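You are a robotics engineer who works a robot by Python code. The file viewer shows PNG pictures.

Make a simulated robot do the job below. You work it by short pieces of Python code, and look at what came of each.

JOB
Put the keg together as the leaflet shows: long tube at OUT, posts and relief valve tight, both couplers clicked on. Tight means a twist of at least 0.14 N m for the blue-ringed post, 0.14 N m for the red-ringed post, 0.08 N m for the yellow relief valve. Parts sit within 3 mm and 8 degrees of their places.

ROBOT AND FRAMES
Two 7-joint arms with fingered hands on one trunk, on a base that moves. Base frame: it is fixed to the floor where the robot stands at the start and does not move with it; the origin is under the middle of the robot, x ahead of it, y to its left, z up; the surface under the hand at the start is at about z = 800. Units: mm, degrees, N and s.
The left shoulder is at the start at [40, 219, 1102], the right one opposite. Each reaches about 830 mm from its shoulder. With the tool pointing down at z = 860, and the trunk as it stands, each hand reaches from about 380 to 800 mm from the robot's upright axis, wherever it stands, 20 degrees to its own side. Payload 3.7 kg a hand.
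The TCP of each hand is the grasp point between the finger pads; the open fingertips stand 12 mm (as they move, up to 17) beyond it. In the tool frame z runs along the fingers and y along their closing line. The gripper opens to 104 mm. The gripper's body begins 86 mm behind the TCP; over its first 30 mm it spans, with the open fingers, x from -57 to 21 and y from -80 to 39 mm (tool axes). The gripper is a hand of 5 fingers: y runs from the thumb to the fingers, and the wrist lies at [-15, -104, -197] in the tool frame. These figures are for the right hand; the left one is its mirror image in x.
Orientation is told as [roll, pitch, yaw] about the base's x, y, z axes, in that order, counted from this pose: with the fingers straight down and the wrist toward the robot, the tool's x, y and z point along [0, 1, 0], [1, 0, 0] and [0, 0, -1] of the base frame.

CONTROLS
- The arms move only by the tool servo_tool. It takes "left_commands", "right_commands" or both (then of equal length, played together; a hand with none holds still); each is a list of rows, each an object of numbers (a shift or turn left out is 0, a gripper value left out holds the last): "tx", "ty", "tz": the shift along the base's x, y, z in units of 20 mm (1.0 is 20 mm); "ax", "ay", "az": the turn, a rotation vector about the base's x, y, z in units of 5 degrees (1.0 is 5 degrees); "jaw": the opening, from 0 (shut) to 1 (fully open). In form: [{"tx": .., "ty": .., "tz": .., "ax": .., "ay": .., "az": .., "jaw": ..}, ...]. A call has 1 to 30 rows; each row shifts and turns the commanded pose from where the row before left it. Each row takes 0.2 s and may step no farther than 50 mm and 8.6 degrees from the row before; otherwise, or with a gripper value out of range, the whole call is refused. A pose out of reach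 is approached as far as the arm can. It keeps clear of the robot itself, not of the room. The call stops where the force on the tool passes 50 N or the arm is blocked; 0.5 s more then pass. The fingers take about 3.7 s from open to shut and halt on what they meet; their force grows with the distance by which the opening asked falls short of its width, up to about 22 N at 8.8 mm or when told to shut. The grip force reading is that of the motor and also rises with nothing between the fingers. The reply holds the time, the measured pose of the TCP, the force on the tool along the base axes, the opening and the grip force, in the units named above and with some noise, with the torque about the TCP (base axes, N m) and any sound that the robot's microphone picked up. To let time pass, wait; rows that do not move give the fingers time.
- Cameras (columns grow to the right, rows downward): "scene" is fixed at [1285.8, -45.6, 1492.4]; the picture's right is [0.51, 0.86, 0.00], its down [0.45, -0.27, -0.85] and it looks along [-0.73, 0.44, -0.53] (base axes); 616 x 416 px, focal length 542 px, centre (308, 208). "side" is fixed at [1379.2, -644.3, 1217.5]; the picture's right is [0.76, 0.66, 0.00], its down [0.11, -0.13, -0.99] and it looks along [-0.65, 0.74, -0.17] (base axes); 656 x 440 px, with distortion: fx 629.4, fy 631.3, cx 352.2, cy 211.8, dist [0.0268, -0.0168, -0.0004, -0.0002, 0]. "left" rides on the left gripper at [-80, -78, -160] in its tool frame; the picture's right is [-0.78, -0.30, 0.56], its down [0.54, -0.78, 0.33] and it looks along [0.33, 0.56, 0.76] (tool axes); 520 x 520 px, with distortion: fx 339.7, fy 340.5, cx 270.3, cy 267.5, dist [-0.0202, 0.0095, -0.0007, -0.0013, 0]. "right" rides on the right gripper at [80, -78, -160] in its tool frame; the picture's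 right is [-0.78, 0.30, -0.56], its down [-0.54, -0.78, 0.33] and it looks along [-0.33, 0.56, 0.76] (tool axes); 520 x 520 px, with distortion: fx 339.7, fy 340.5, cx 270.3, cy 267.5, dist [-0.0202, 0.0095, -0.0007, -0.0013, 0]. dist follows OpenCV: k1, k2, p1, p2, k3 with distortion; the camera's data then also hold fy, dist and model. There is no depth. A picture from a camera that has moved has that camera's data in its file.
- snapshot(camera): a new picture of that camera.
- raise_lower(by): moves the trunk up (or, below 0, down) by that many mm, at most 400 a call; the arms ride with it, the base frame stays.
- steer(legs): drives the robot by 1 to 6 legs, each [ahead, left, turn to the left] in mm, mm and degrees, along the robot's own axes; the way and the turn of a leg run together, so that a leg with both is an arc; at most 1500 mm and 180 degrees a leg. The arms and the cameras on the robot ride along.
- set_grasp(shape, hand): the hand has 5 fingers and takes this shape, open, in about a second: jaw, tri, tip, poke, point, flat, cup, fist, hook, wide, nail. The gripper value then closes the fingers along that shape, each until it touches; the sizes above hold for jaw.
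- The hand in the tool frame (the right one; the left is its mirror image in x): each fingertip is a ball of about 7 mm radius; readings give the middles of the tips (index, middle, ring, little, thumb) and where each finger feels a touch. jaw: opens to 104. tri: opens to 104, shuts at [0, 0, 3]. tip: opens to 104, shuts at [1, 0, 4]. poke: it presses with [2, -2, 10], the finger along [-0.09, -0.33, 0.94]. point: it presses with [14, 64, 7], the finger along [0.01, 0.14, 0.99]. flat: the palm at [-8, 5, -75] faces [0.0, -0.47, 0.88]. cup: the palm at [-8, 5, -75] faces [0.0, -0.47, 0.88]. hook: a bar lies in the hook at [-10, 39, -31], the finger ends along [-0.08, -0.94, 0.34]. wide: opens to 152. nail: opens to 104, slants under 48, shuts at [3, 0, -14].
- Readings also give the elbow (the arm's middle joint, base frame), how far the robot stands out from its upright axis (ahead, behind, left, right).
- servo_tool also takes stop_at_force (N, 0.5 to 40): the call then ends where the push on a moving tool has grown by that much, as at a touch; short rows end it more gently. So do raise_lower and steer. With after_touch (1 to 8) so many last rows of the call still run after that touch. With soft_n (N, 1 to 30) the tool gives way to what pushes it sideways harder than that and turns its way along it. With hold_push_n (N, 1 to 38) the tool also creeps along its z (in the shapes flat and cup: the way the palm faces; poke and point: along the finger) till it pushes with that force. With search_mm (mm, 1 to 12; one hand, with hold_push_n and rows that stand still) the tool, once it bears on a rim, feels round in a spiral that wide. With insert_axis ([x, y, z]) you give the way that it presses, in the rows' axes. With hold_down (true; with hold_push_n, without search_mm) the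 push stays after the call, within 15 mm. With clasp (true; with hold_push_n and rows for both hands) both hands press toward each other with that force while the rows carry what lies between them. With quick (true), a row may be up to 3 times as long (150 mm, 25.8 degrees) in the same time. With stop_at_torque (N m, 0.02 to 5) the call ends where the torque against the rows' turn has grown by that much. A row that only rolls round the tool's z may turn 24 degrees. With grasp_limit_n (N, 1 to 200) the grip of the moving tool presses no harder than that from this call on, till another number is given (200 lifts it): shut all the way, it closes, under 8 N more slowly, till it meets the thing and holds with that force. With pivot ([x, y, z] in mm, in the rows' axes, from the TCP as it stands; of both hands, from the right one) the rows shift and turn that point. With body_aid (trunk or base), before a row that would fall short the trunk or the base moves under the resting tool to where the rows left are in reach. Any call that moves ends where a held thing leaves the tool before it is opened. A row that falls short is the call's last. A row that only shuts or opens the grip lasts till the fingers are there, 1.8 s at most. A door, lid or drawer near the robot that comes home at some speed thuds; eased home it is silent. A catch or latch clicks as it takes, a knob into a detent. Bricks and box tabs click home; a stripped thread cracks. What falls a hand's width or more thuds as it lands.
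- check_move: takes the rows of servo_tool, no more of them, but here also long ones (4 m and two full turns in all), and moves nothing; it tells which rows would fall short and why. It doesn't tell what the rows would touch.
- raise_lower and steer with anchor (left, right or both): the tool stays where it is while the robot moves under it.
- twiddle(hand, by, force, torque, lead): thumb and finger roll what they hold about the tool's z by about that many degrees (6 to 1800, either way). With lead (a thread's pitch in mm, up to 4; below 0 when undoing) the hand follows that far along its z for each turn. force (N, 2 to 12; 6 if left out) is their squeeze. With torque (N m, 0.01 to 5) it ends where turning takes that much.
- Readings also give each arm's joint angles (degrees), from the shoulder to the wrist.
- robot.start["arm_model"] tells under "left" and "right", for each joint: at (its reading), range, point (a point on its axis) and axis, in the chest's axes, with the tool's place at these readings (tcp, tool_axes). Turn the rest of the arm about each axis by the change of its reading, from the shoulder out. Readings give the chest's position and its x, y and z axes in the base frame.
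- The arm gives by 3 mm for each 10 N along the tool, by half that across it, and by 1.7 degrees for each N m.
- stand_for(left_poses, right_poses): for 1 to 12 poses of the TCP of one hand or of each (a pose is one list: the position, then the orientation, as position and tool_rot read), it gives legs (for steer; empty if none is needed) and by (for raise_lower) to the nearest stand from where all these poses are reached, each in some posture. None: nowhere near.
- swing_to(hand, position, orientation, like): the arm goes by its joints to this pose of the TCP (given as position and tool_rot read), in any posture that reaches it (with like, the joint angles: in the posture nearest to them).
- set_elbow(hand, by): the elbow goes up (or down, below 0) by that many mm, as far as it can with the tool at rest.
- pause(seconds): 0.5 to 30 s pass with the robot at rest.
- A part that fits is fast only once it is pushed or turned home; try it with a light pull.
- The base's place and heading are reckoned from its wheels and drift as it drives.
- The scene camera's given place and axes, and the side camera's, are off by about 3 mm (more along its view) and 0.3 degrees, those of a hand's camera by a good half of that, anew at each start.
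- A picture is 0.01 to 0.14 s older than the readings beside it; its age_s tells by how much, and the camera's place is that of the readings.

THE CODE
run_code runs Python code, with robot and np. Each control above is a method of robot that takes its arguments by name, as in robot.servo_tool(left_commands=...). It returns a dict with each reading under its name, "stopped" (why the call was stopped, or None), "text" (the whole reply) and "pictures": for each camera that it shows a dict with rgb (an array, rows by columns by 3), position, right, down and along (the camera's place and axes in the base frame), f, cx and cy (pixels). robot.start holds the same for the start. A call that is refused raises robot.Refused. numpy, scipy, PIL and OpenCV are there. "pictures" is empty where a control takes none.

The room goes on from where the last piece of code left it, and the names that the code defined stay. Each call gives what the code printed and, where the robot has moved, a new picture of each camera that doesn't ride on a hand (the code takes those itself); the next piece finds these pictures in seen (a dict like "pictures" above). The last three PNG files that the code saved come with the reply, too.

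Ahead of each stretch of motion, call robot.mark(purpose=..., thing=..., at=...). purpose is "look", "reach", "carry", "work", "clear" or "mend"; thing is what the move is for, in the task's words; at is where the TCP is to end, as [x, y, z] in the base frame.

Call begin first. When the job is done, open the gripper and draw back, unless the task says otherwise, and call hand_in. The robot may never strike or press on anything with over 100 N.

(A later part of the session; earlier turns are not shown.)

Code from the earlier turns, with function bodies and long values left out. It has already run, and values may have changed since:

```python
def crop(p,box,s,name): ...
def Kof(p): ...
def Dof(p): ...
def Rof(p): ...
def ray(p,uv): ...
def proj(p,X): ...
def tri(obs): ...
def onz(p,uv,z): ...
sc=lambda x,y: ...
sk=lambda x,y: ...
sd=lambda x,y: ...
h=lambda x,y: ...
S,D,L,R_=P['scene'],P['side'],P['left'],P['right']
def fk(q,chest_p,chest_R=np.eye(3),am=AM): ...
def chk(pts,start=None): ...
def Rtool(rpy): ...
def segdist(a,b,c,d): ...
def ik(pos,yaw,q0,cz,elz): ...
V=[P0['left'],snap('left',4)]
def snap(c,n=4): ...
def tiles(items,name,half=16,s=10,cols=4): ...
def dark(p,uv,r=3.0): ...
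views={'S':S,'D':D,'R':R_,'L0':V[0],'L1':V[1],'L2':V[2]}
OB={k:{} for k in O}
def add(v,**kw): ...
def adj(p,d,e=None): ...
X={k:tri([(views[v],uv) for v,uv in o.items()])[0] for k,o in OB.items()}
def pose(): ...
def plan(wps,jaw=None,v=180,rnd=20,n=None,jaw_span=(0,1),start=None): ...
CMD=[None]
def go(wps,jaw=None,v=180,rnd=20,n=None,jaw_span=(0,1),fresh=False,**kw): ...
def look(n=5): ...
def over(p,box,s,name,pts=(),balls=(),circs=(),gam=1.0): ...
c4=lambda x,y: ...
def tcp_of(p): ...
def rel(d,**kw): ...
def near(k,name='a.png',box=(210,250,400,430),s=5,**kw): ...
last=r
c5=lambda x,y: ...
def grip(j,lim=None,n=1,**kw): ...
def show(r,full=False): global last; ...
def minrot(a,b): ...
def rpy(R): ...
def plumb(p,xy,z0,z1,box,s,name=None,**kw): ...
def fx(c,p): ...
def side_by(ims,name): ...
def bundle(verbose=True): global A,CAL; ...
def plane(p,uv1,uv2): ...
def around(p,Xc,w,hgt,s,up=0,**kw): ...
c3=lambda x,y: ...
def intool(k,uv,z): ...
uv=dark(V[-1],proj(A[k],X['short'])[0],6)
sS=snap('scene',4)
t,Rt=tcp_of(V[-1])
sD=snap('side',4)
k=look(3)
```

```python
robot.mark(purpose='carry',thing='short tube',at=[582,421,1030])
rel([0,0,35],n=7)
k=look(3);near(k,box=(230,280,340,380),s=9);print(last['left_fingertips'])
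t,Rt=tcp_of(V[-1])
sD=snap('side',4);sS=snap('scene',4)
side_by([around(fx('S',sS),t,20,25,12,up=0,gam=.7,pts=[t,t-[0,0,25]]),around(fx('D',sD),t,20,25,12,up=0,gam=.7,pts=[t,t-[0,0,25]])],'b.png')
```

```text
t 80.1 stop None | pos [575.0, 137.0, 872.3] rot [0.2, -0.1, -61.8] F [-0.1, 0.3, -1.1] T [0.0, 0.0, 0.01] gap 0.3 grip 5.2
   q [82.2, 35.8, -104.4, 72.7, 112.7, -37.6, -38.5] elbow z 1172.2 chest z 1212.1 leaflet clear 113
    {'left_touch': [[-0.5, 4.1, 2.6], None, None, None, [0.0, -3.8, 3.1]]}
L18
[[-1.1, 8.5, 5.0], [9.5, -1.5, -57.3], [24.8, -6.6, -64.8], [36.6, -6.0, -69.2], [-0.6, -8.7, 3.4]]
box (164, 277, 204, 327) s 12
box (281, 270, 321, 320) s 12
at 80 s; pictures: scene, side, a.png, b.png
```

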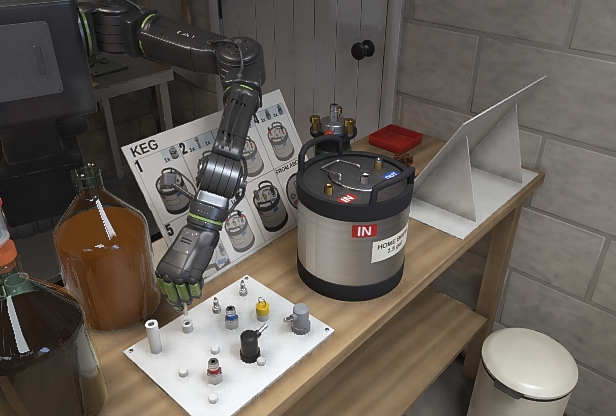

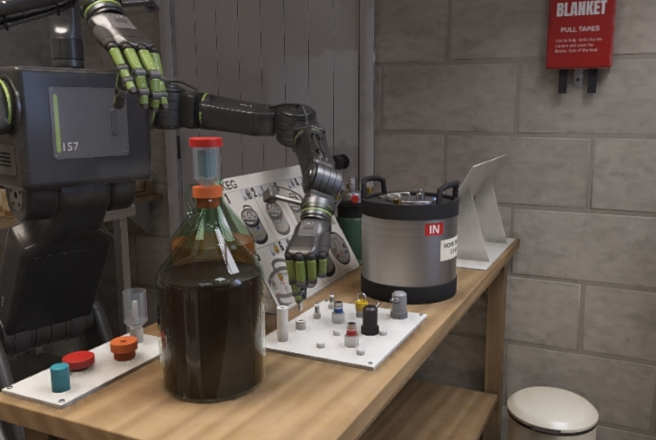

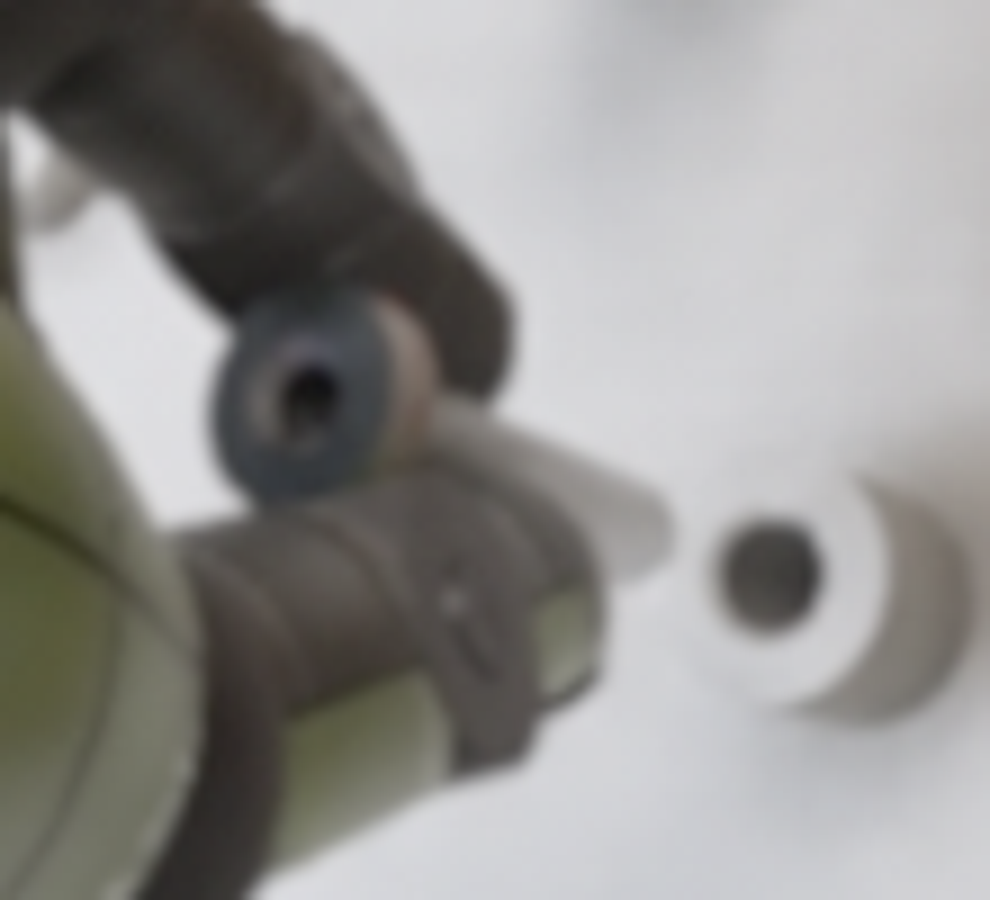

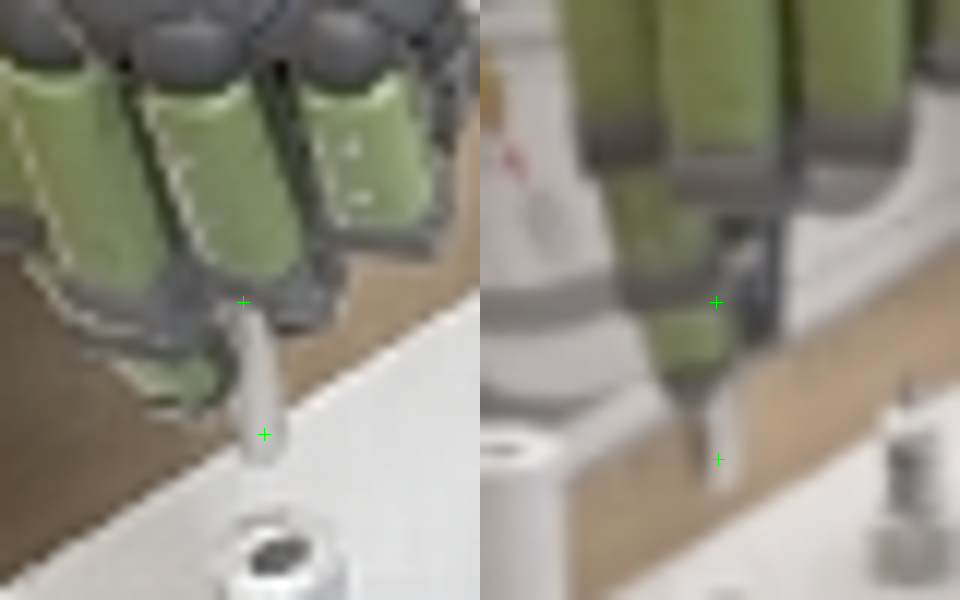

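```python
go([(576,155,1000,-60),(580,270,1100,-40),(581.7,400,1095,-25),(581.7,421,1056,-25)],v=130,rnd=50)
k=look(4);t,Rt=tcp_of(V[-1]);print(t)
near(k,box=(240,290,340,380),s=10,pts=[X['IN2']+[0,0,z] for z in (0,10,20,49)])
sD=snap('side',4);sS=snap('scene',4)
pts=[X['IN2']+[0,0,z] for z in (0,10,20)]
side_by([around(fx('S',sS),X['IN2'],15,12,16,up=15,gam=.7,pts=pts),around(fx('D',sD),X['IN2'],15,12,16,up=15,gam=.7,pts=pts)],'b.png')
```

```text
t 86.1 stop None | pos [581.1, 421.7, 1055.0] rot [0.2, 0.3, -24.7] F [-0.4, 0.1, -0.7] T [0.0, 0.0, -0.01] gap 0.3 grip 5.1
   q [106.2, 62.9, -106.9, 71.1, 110.2, -55.2, -21.7] elbow z 1253.8 chest z 1212.0 leaflet clear 186
    {'left_touch': [[-0.7, 3.7, 3.2], None, None, None, [-0.3, -4.0, 3.3]]}
L19
[ 581.39  422.63 1054.21]
box (314, 158, 344, 197) s 16
box (382, 172, 412, 211) s 16
at 86 s; pictures: scene, side, a.png, b.png
```

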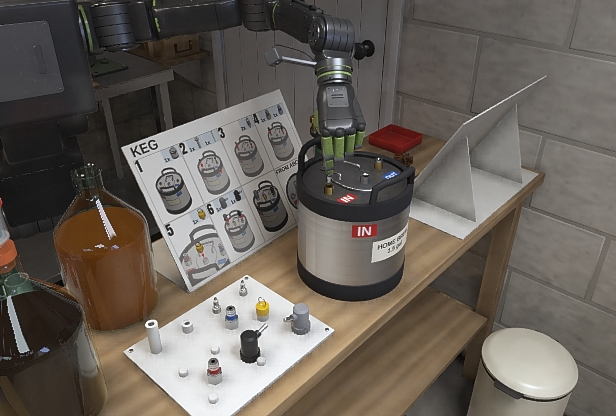

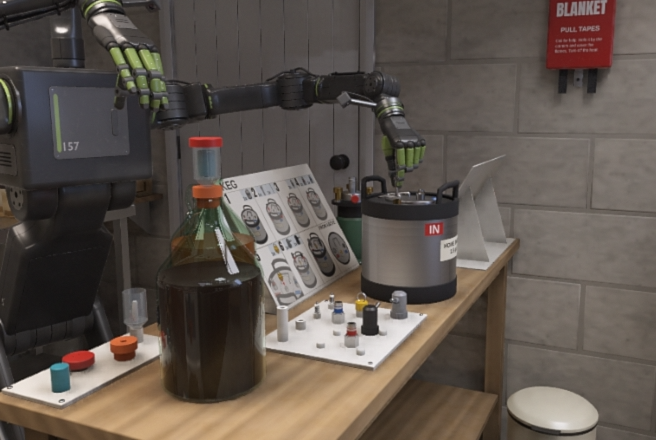

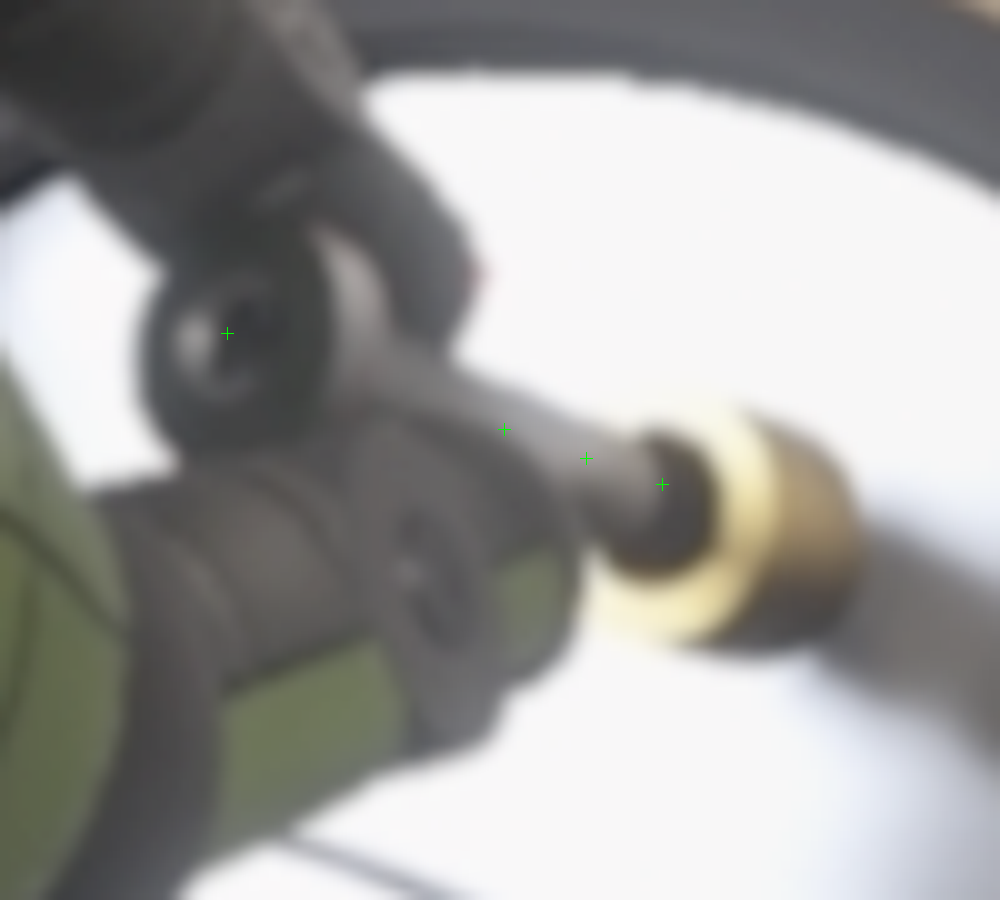

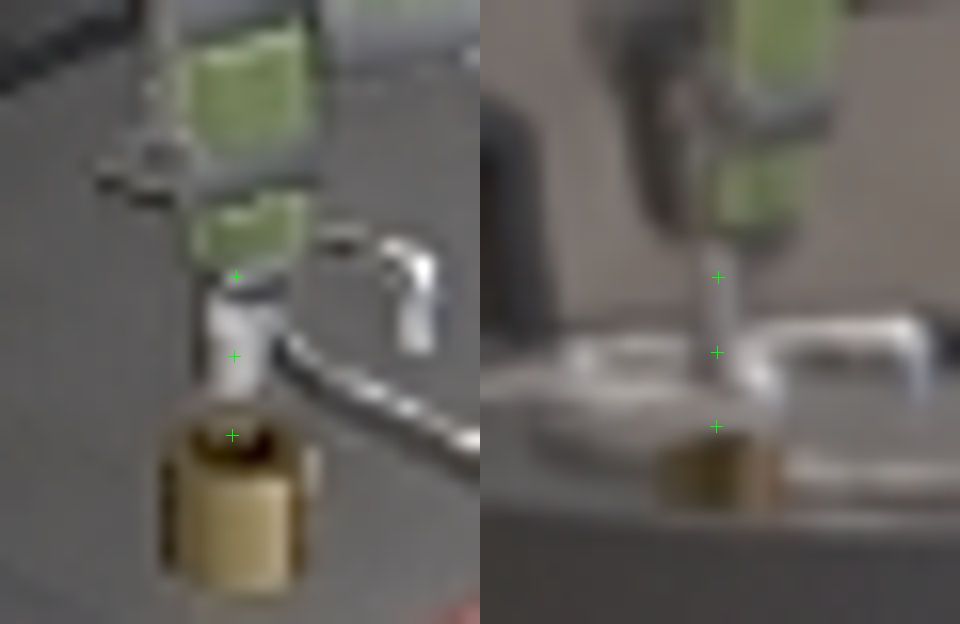

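```python
add('L19',IN2=(305.2,340.5));print(intool(k,(305.2,340.5),1018.5))
c=CMD[0].copy()
go([(c[0]+.3,c[1]+.5,c[2]-3,*c[3:]),(c[0]+.3,c[1]+.5,c[2]-25,*c[3:])],n=9,rnd=2,stop_at_force=2.5)
k=look(3);near(k,box=(240,290,340,380),s=10)
```

```text
(array([ 581.86,  422.59, 1018.5 ]), array([ 0.01,  0.64, 35.71]))
t 88.4 stop None | pos [580.7, 422.0, 1030.9] rot [0.2, 0.2, -24.7] F [-0.6, 1.4, 0.3] T [-0.01, -0.03, -0.02] gap 0.3 grip 5.0
   q [104.3, 63.0, -108.6, 71.6, 110.9, -51.7, -22.5] elbow z 1244.2 chest z 1211.8 leaflet clear 179
    {'left_touch': [[-1.0, 4.4, 3.5], None, None, None, [-0.8, -4.8, 2.7]]}
L20
at 88 s; pictures: scene, side, a.png
```

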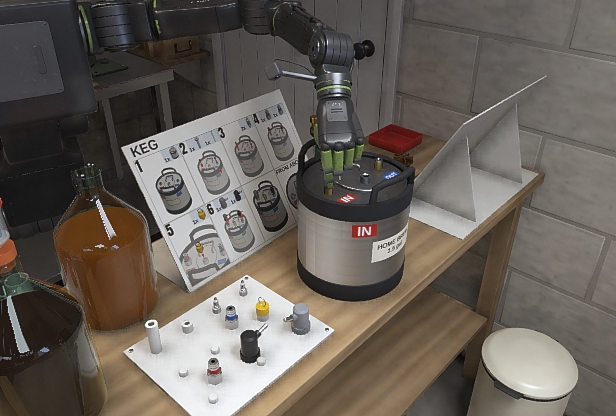

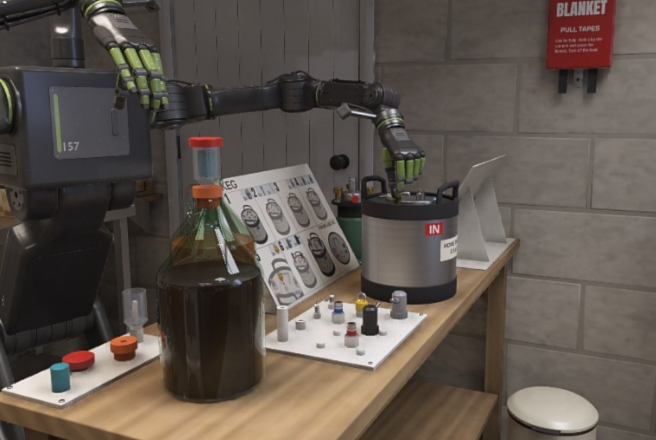

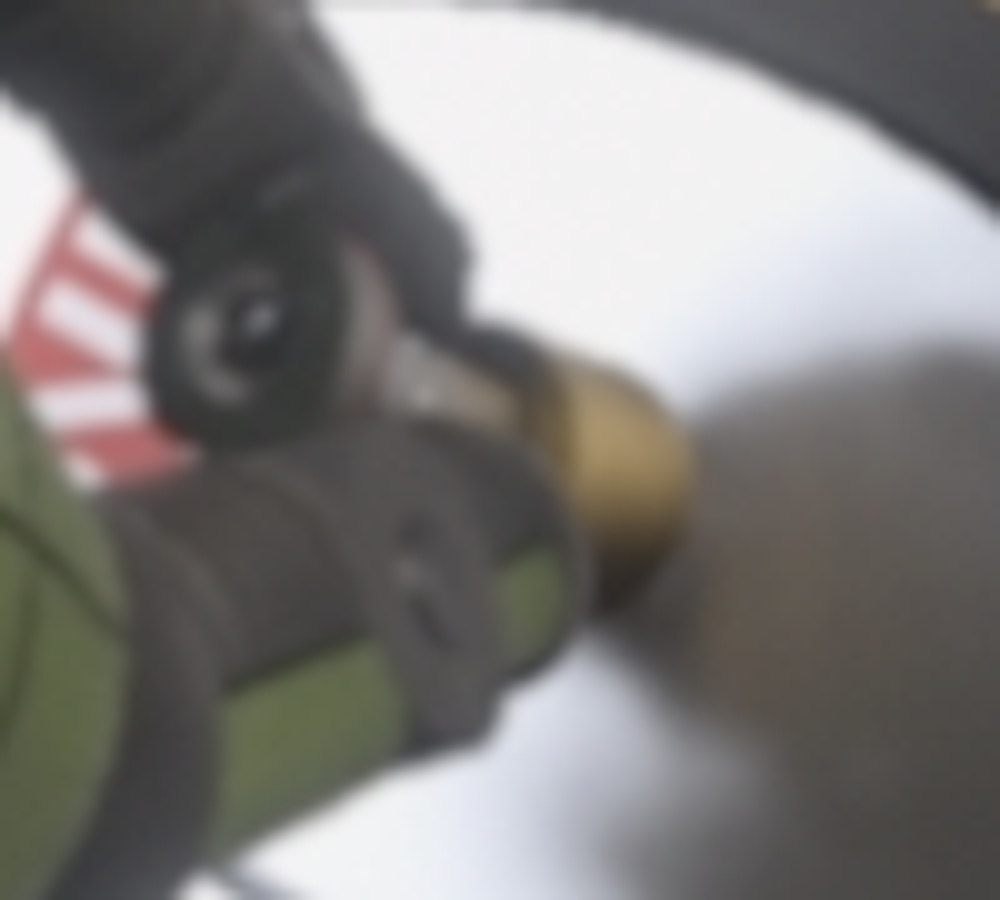

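```python
robot.mark(purpose='clear',thing='short tube',at=[582,421,1031])
grip(0.2,n=2)
k=look(4);near(k,box=(240,290,340,380),s=10,circs=[(X['IN2']+[0,1,2],7)])
tiles([('pop1',V[15],proj(A['L15'],X['pop1']-[0,0,8])[0]),('pop1',V[14],proj(A['L14'],X['pop1']-[0,0,8])[0]),('pop2',S,proj(A['S'],X['pop2']-[0,0,8])[0]),('pop1',D,proj(A['D'],X['pop1']-[0,0,8])[0])],'b.png',half=24,s=11,cols=2)
around(A['L16'],X['pop1']-[0,0,8],40,30,12).save('c.png')
```

```text
t 89.9 stop None | pos [580.7, 421.7, 1030.8] rot [0.2, 0.3, -24.7] F [-0.2, -0.5, -0.3] T [-0.02, -0.05, 0.03] gap 21.4 grip 0.1
   q [104.3, 63.0, -108.6, 71.6, 110.9, -51.7, -22.5] elbow z 1244.2 chest z 1211.9 leaflet clear 179
    {'left_mean force': [0.06, 0.19, -0.27]}
   tips [[0.7, 17.1, 4.6], [8.5, -4.2, -48.2], [0.0, -18.8, 2.5]]
L21
box (262, 430, 342, 490) s 12
at 90 s; pictures: scene, side, a.png, b.png, c.png
```

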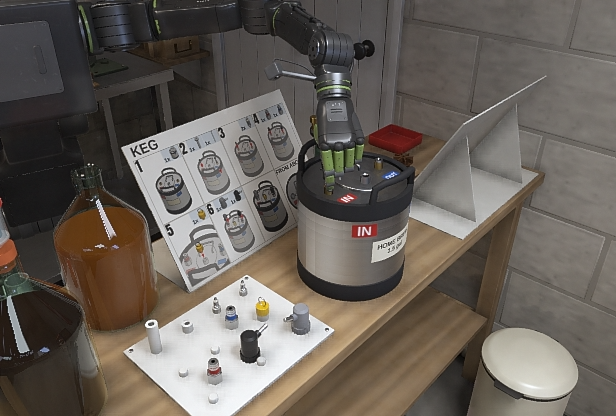

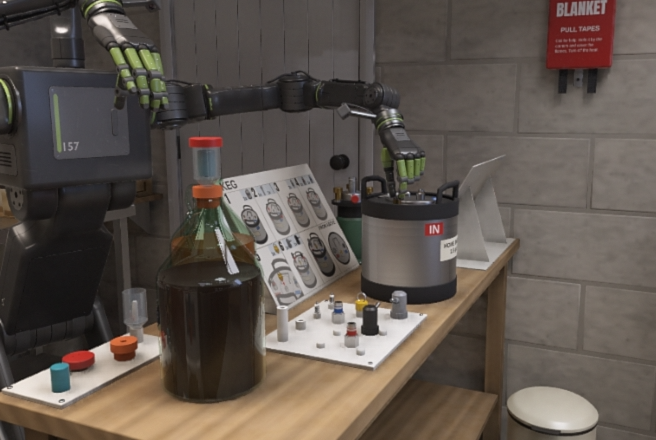

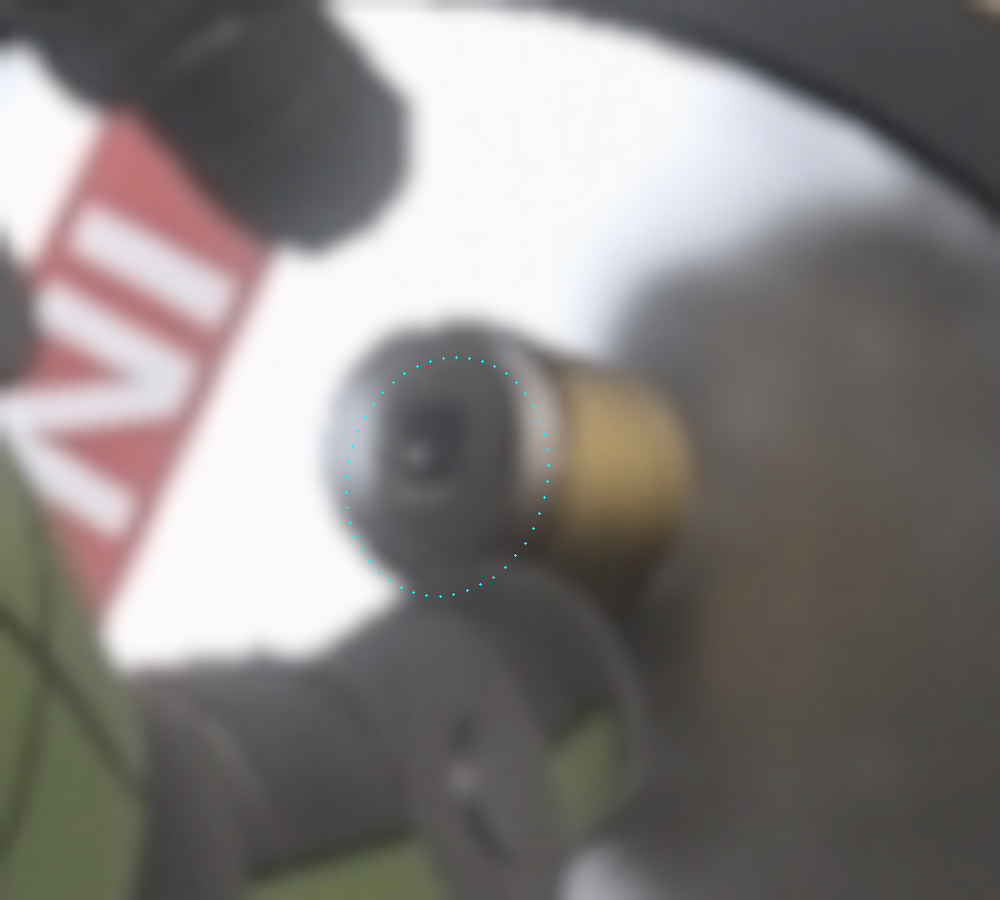

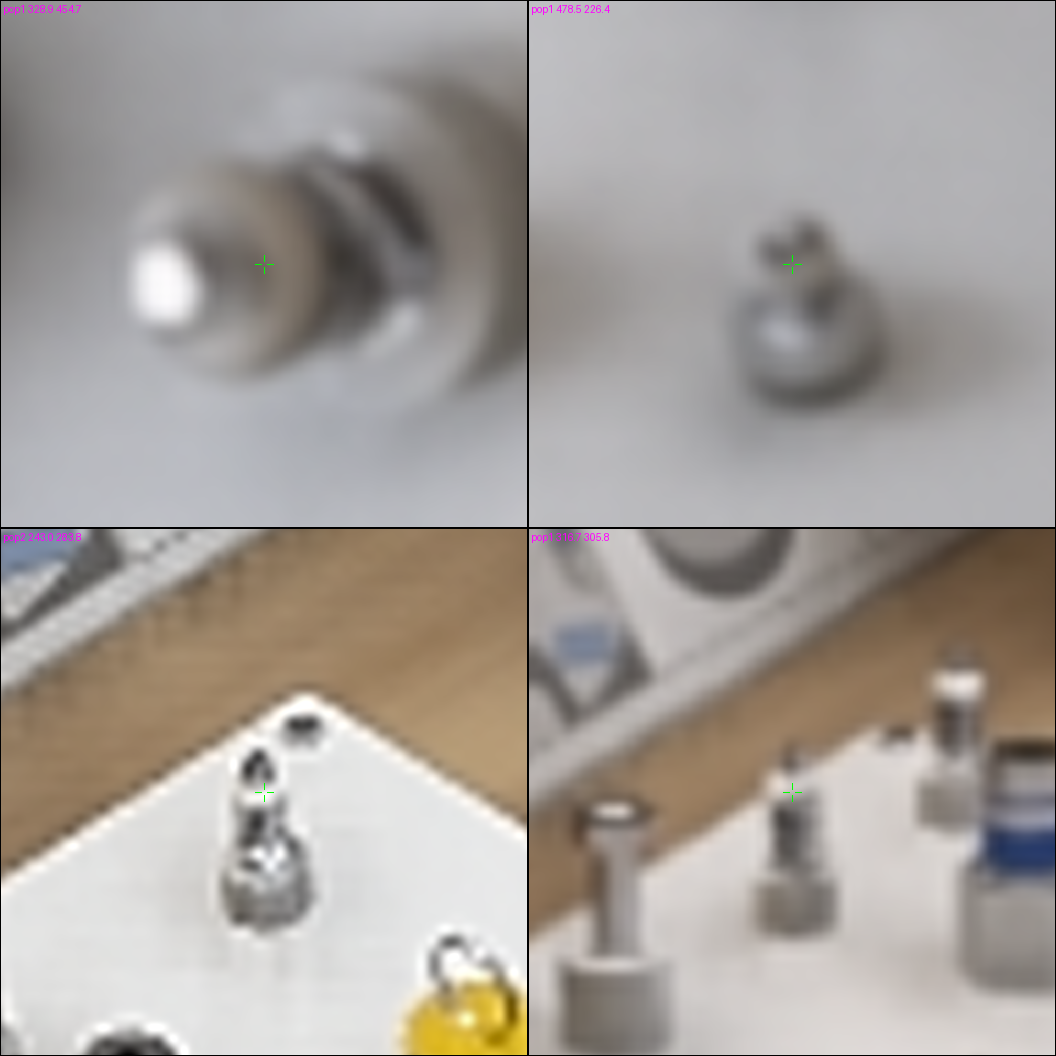

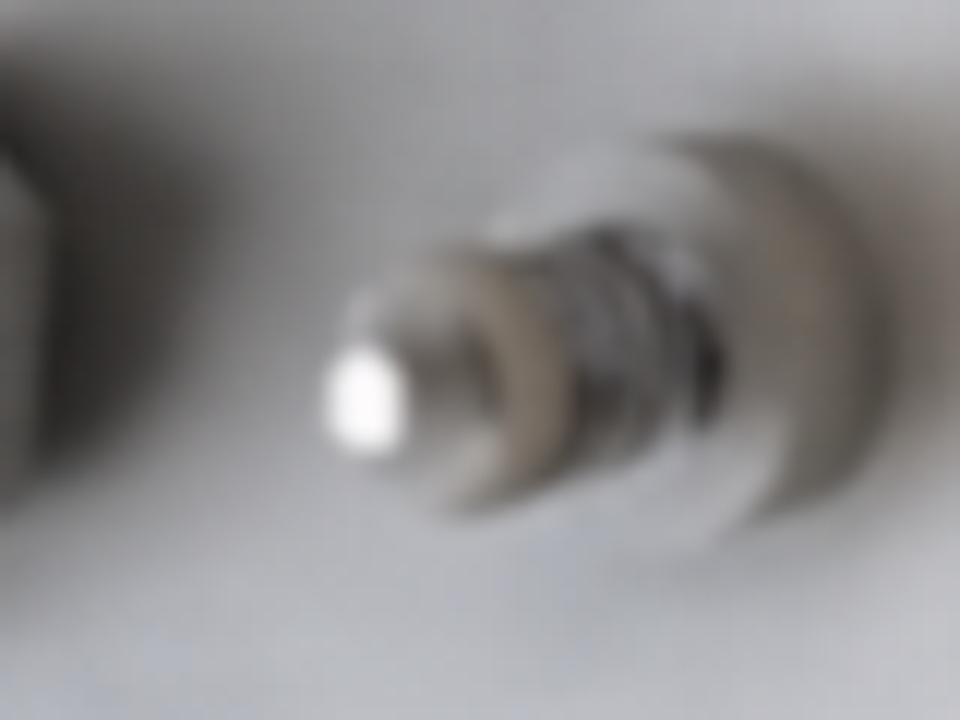

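```python
add('L21',INf=(240+427/10,290+445/10));add('L16',pop1=(262+366/12,430+400/12),short=(266.4,328))
bundle(['IN2','pop1','pop2','blue','short'])
print(intool('L21',(282.7,334.5),1022.5))
c=CMD[0].copy();p=X['pop2']+[0.9,0.3,0]
robot.mark(purpose='reach',thing='poppet',at=[p[0],p[1],829])
go([(c[0],c[1]-5,1075,-25),(560,275,1075,-45),(p[0]+3,p[1],930,-47),(p[0],p[1],860,-47)],v=170,rnd=50)
def hover(Xp,box=(240,290,350,380)):
    global k,t,Rt,sD,sS
    k=look(4);t,Rt=tcp_of(V[-1]);print('tcp',t,'cmd',CMD[0],'box',box)
    near(k,box=box,s=9,pts=[Xp])
    sD=snap('side',4);sS=snap('scene',4);tp=[t+Rt@V[-1]['tips'][i] for i in (0,4)]+[Xp]
    side_by([around(fx('S',sS),Xp,18,22,14,up=12,gam=.8,pts=tp),around(fx('D',sD),Xp,18,22,14,up=12,gam=.8,pts=tp)],'b.png')
hover(X['pop2'])
```

```text
[ 1.39 -0.08  0.37 -0.06  0.01  0.05] {'L15': array([-0.29,  0.2 , -0.71]), 'L16': array([ 0.15, -0.19,  0.51]), 'L19': array([ 0.19, -0.77, -0.03])}
short [575.65 136.25 847.61] {'S': 0.5, 'D': 0.1, 'L0': 0.2, 'L2': 0.3, 'L1': 0.3, 'L3': 0.3, 'L15': 0.3, 'L16': 0.3}
pop1 [557.29 198.46 839.95] {'S': 0.3, 'D': 0.2, 'L0': 0.1, 'L2': 0.1, 'L1': 0.6, 'L14': 0.5, 'L15': 0.3, 'L16': 0.2}
pop2 [538.49 261.36 839.08] {'S': 0.1, 'D': 0.2, 'L0': 0.1, 'L1': 0.1, 'L14': 0.1}
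blue [605.7  207.33 847.57] {'S': 0.1, 'D': 0.1, 'L0': 0.0, 'L1': 0.4, 'L3': 0.1, 'L14': 0.2, 'L15': 0.0}
IN2 [ 581.7   421.29 1019.01] {'L14': 0.1, 'S': 0.2, 'L19': 0.1}
(array([ 583.02,  420.84, 1022.5 ]), array([0.83, 0.25, 9.51]))
t 94.0 stop None | pos [538.7, 261.4, 859.9] rot [0.1, 0.0, -47.1] F [0.3, 0.3, -0.2] T [0.02, 0.02, -0.05] gap 21.3 grip 0.0
   q [85.3, 54.3, -111.9, 84.7, 109.0, -29.4, -30.2] elbow z 1189.1 chest z 1210.7 leaflet clear 107
L22
tcp [538.77 260.87 859.8 ] cmd [539.39 261.66 860.     0.     0.   -47.  ] box (240, 290, 350, 380)
box (225, 247, 261, 303) s 14
box (314, 259, 350, 315) s 14
at 94 s; pictures: scene, side, a.png, b.png
```

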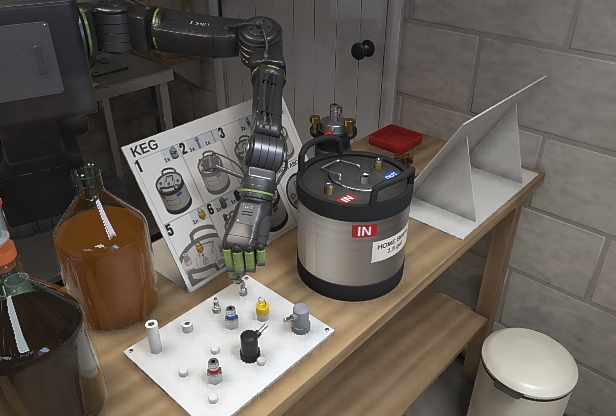

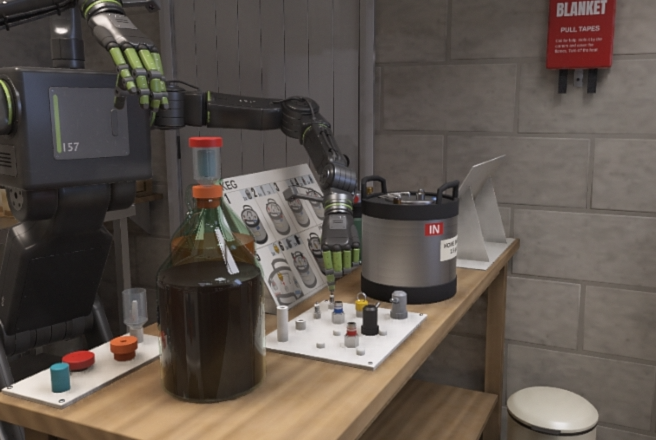

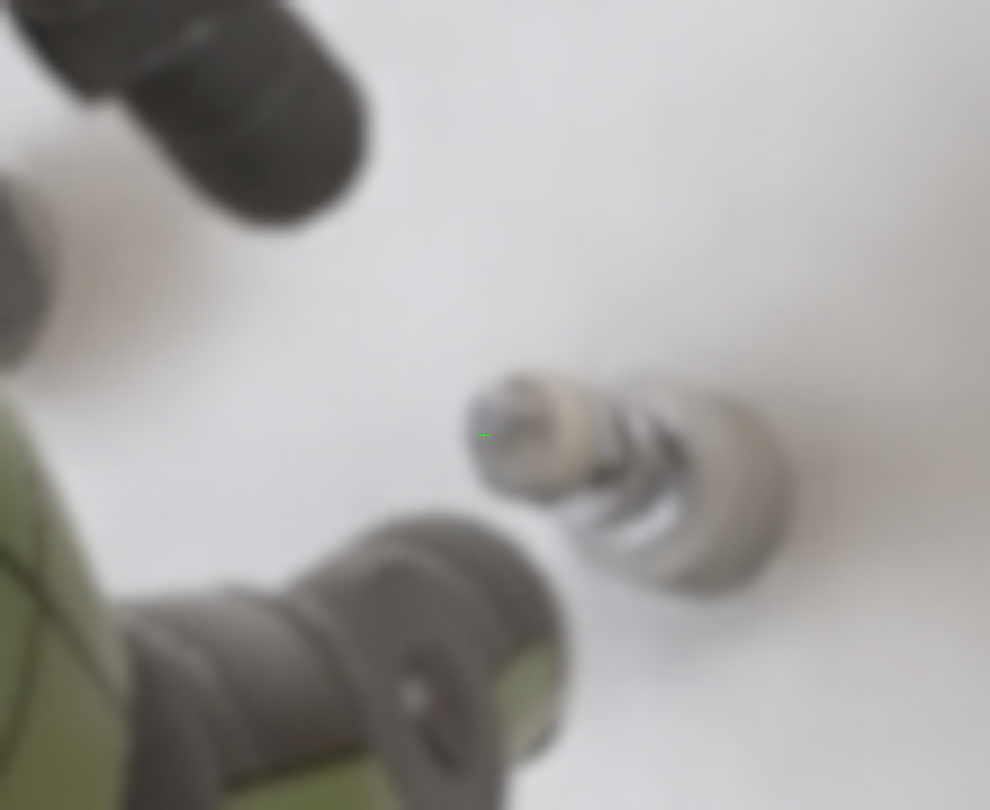

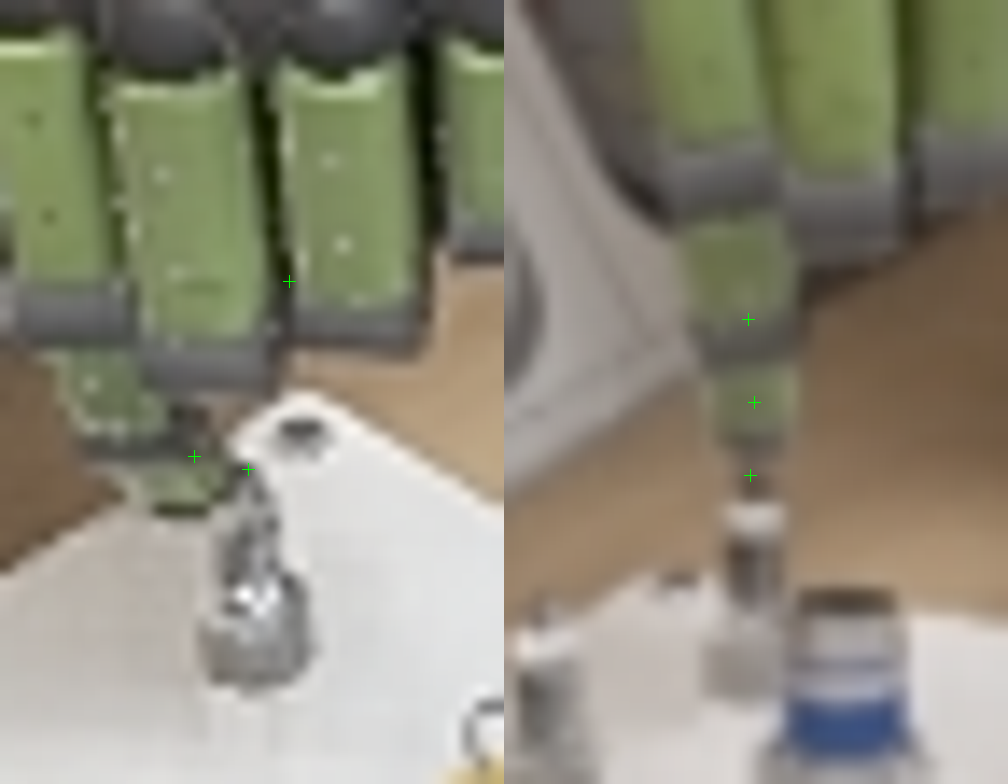

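```python
print(intool(k,(294.7,336.9),839.5),'ref',intool('L15',OB['short']['L15'],847.6),intool('L16',OB['short']['L16'],847.6))
add(k,pop2=(294.7,336.9))
rel([0,0,-30.5],n=6)
hover(X['pop2'],box=(230,280,340,370))
```

```text
(array([537.91, 260.32, 839.5 ]), array([-1.06, -0.21, 20.3 ])) ref (array([576.39, 135.7 , 847.6 ]), array([-1.15, -0.13, 18.45])) (array([574.9 , 136.64, 847.6 ]), array([ -1.66,  -1.5 , -11.8 ]))
t 95.7 stop None | pos [537.7, 261.3, 829.3] rot [0.1, 0.0, -47.1] F [-0.2, -0.2, 0.0] T [0.0, 0.01, 0.01] gap 21.3 grip 0.0
   q [80.4, 52.7, -110.5, 81.6, 109.8, -27.0, -33.2] elbow z 1169.1 chest z 1210.7 leaflet clear 91
L23
tcp [539.4  260.81 829.41] cmd [539.39 261.66 829.5    0.     0.   -47.  ] box (230, 280, 340, 370)
box (225, 247, 261, 303) s 14
box (314, 259, 350, 315) s 14
at 96 s; pictures: scene, side, a.png, b.png
```

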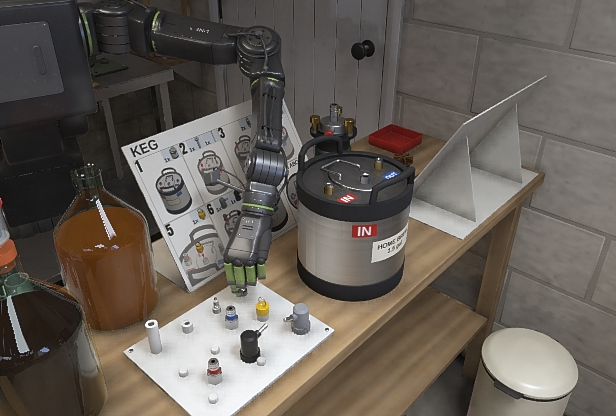

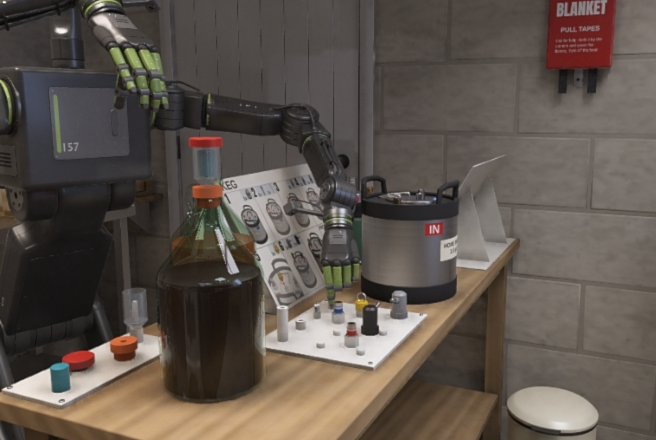

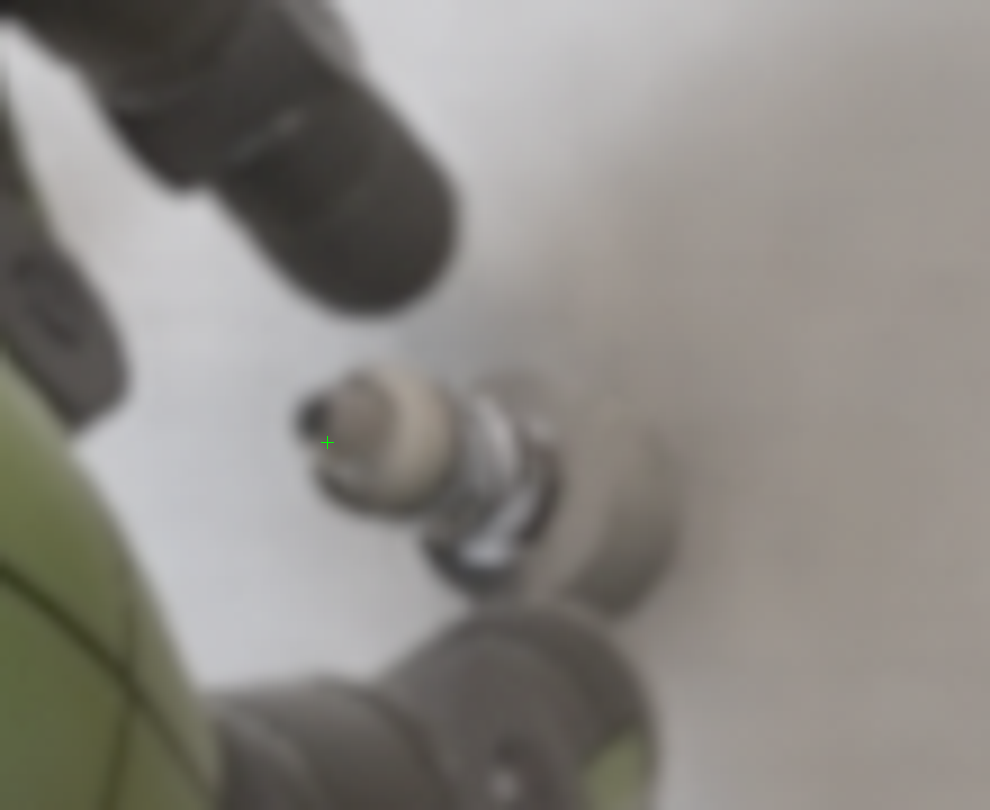

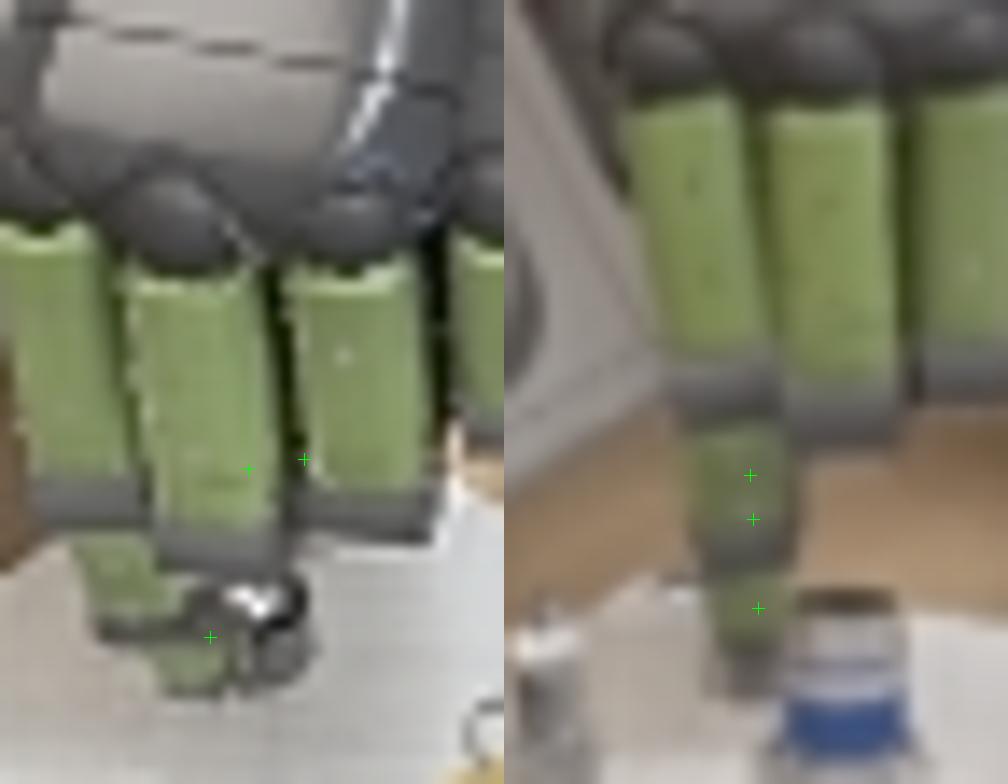

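```python
print(intool(k,(266.1,327.1),839.5))
grip(0.0,4.5,n=2)
k=look(3);near(k,box=(230,280,340,370),s=9)
```

```text
(array([538.78, 260.35, 839.5 ]), array([ -0.74,  -0.06, -10.09]))
t 97.2 stop None | pos [537.6, 261.2, 829.3] rot [0.1, 0.0, -47.1] F [0.8, -0.4, 0.9] T [0.01, -0.01, 0.0] gap 5.0 grip 4.9
   q [80.4, 52.7, -110.5, 81.6, 109.8, -27.0, -33.2] elbow z 1169.1 chest z 1210.7 leaflet clear 91
    {'left_mean force': [0.05, 0.11, 0.24], 'left_touch': [[-0.4, 3.4, 4.1], None, None, None, [-0.2, -5.0, 2.8]]}
   tips [[-0.8, 9.1, 3.8], [8.8, -3.2, -52.9], [0.3, -11.7, 3.3]]
L24
at 97 s; pictures: scene, side, a.png
```

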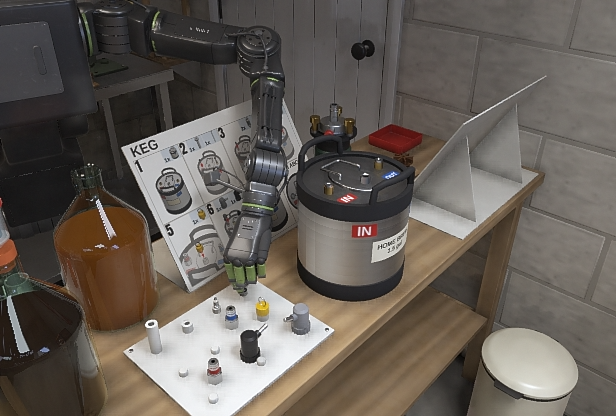

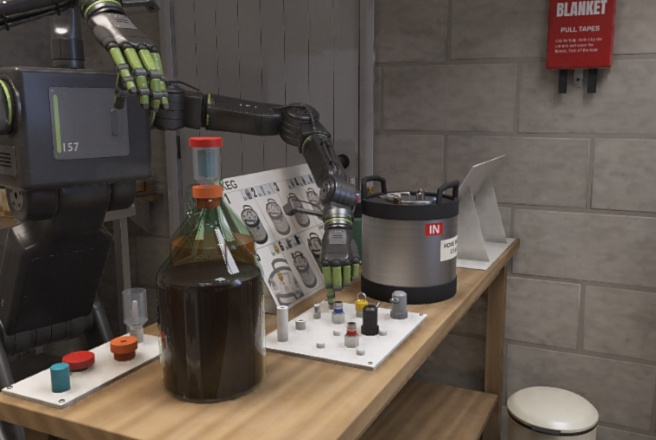

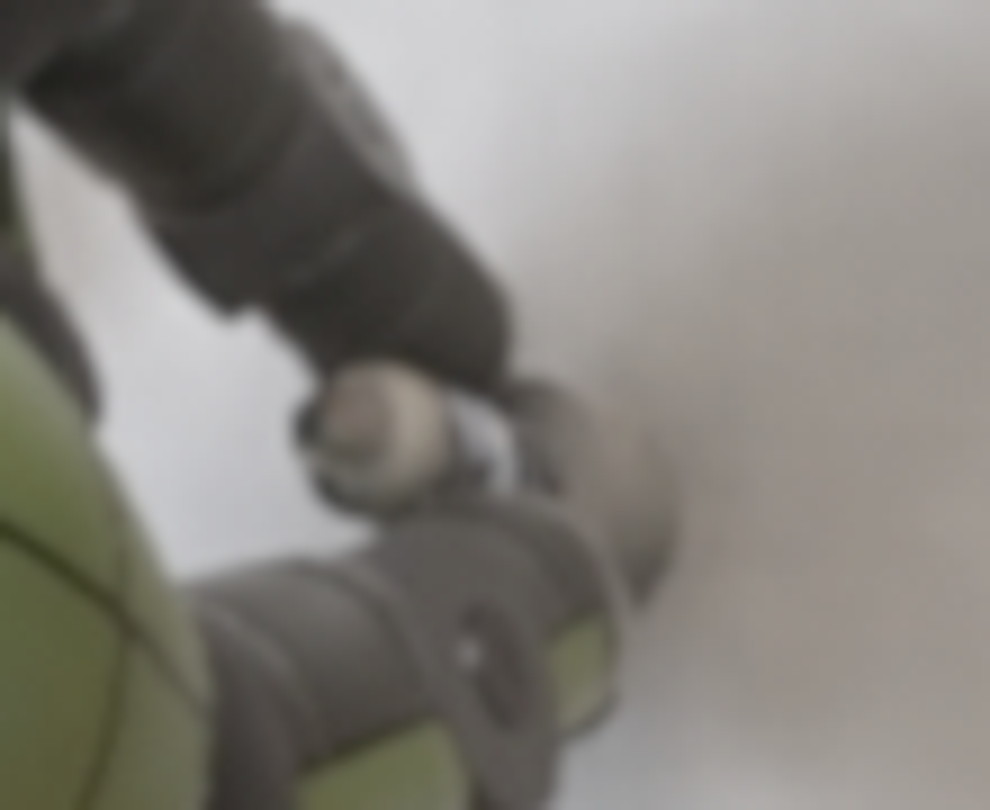

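```python
robot.mark(purpose='carry',thing='poppet',at=[552,560,1034])
def held(box=(230,280,340,370),dz=20):
    global k,t,Rt,sD,sS
    k=look(3);near(k,box=box,s=9);t,Rt=tcp_of(V[-1]);print('tcp',t)
    sD=snap('side',4);sS=snap('scene',4)
    side_by([around(fx('S',sS),t,18,25,14,gam=.8,pts=[t,t-[0,0,dz]]),around(fx('D',sD),t,18,25,14,gam=.8,pts=[t,t-[0,0,dz]])],'b.png')
rel([0,0,35],n=7);held()
```

```text
t 99.0 stop None | pos [538.1, 262.8, 864.5] rot [0.2, 0.0, -47.1] F [-0.1, 0.8, 0.8] T [-0.01, 0.02, 0.01] gap 4.8 grip 4.8
   q [85.9, 54.5, -112.2, 85.2, 108.8, -29.5, -29.7] elbow z 1190.9 chest z 1212.2 leaflet clear 111
    {'left_touch': [[0.0, 3.9, 3.4], None, None, None, [0.5, -6.0, 3.1]]}
L25
tcp [538.21 260.89 864.48]
box (224, 245, 260, 295) s 14
box (313, 256, 349, 306) s 14
at 99 s; pictures: scene, side, a.png, b.png
```

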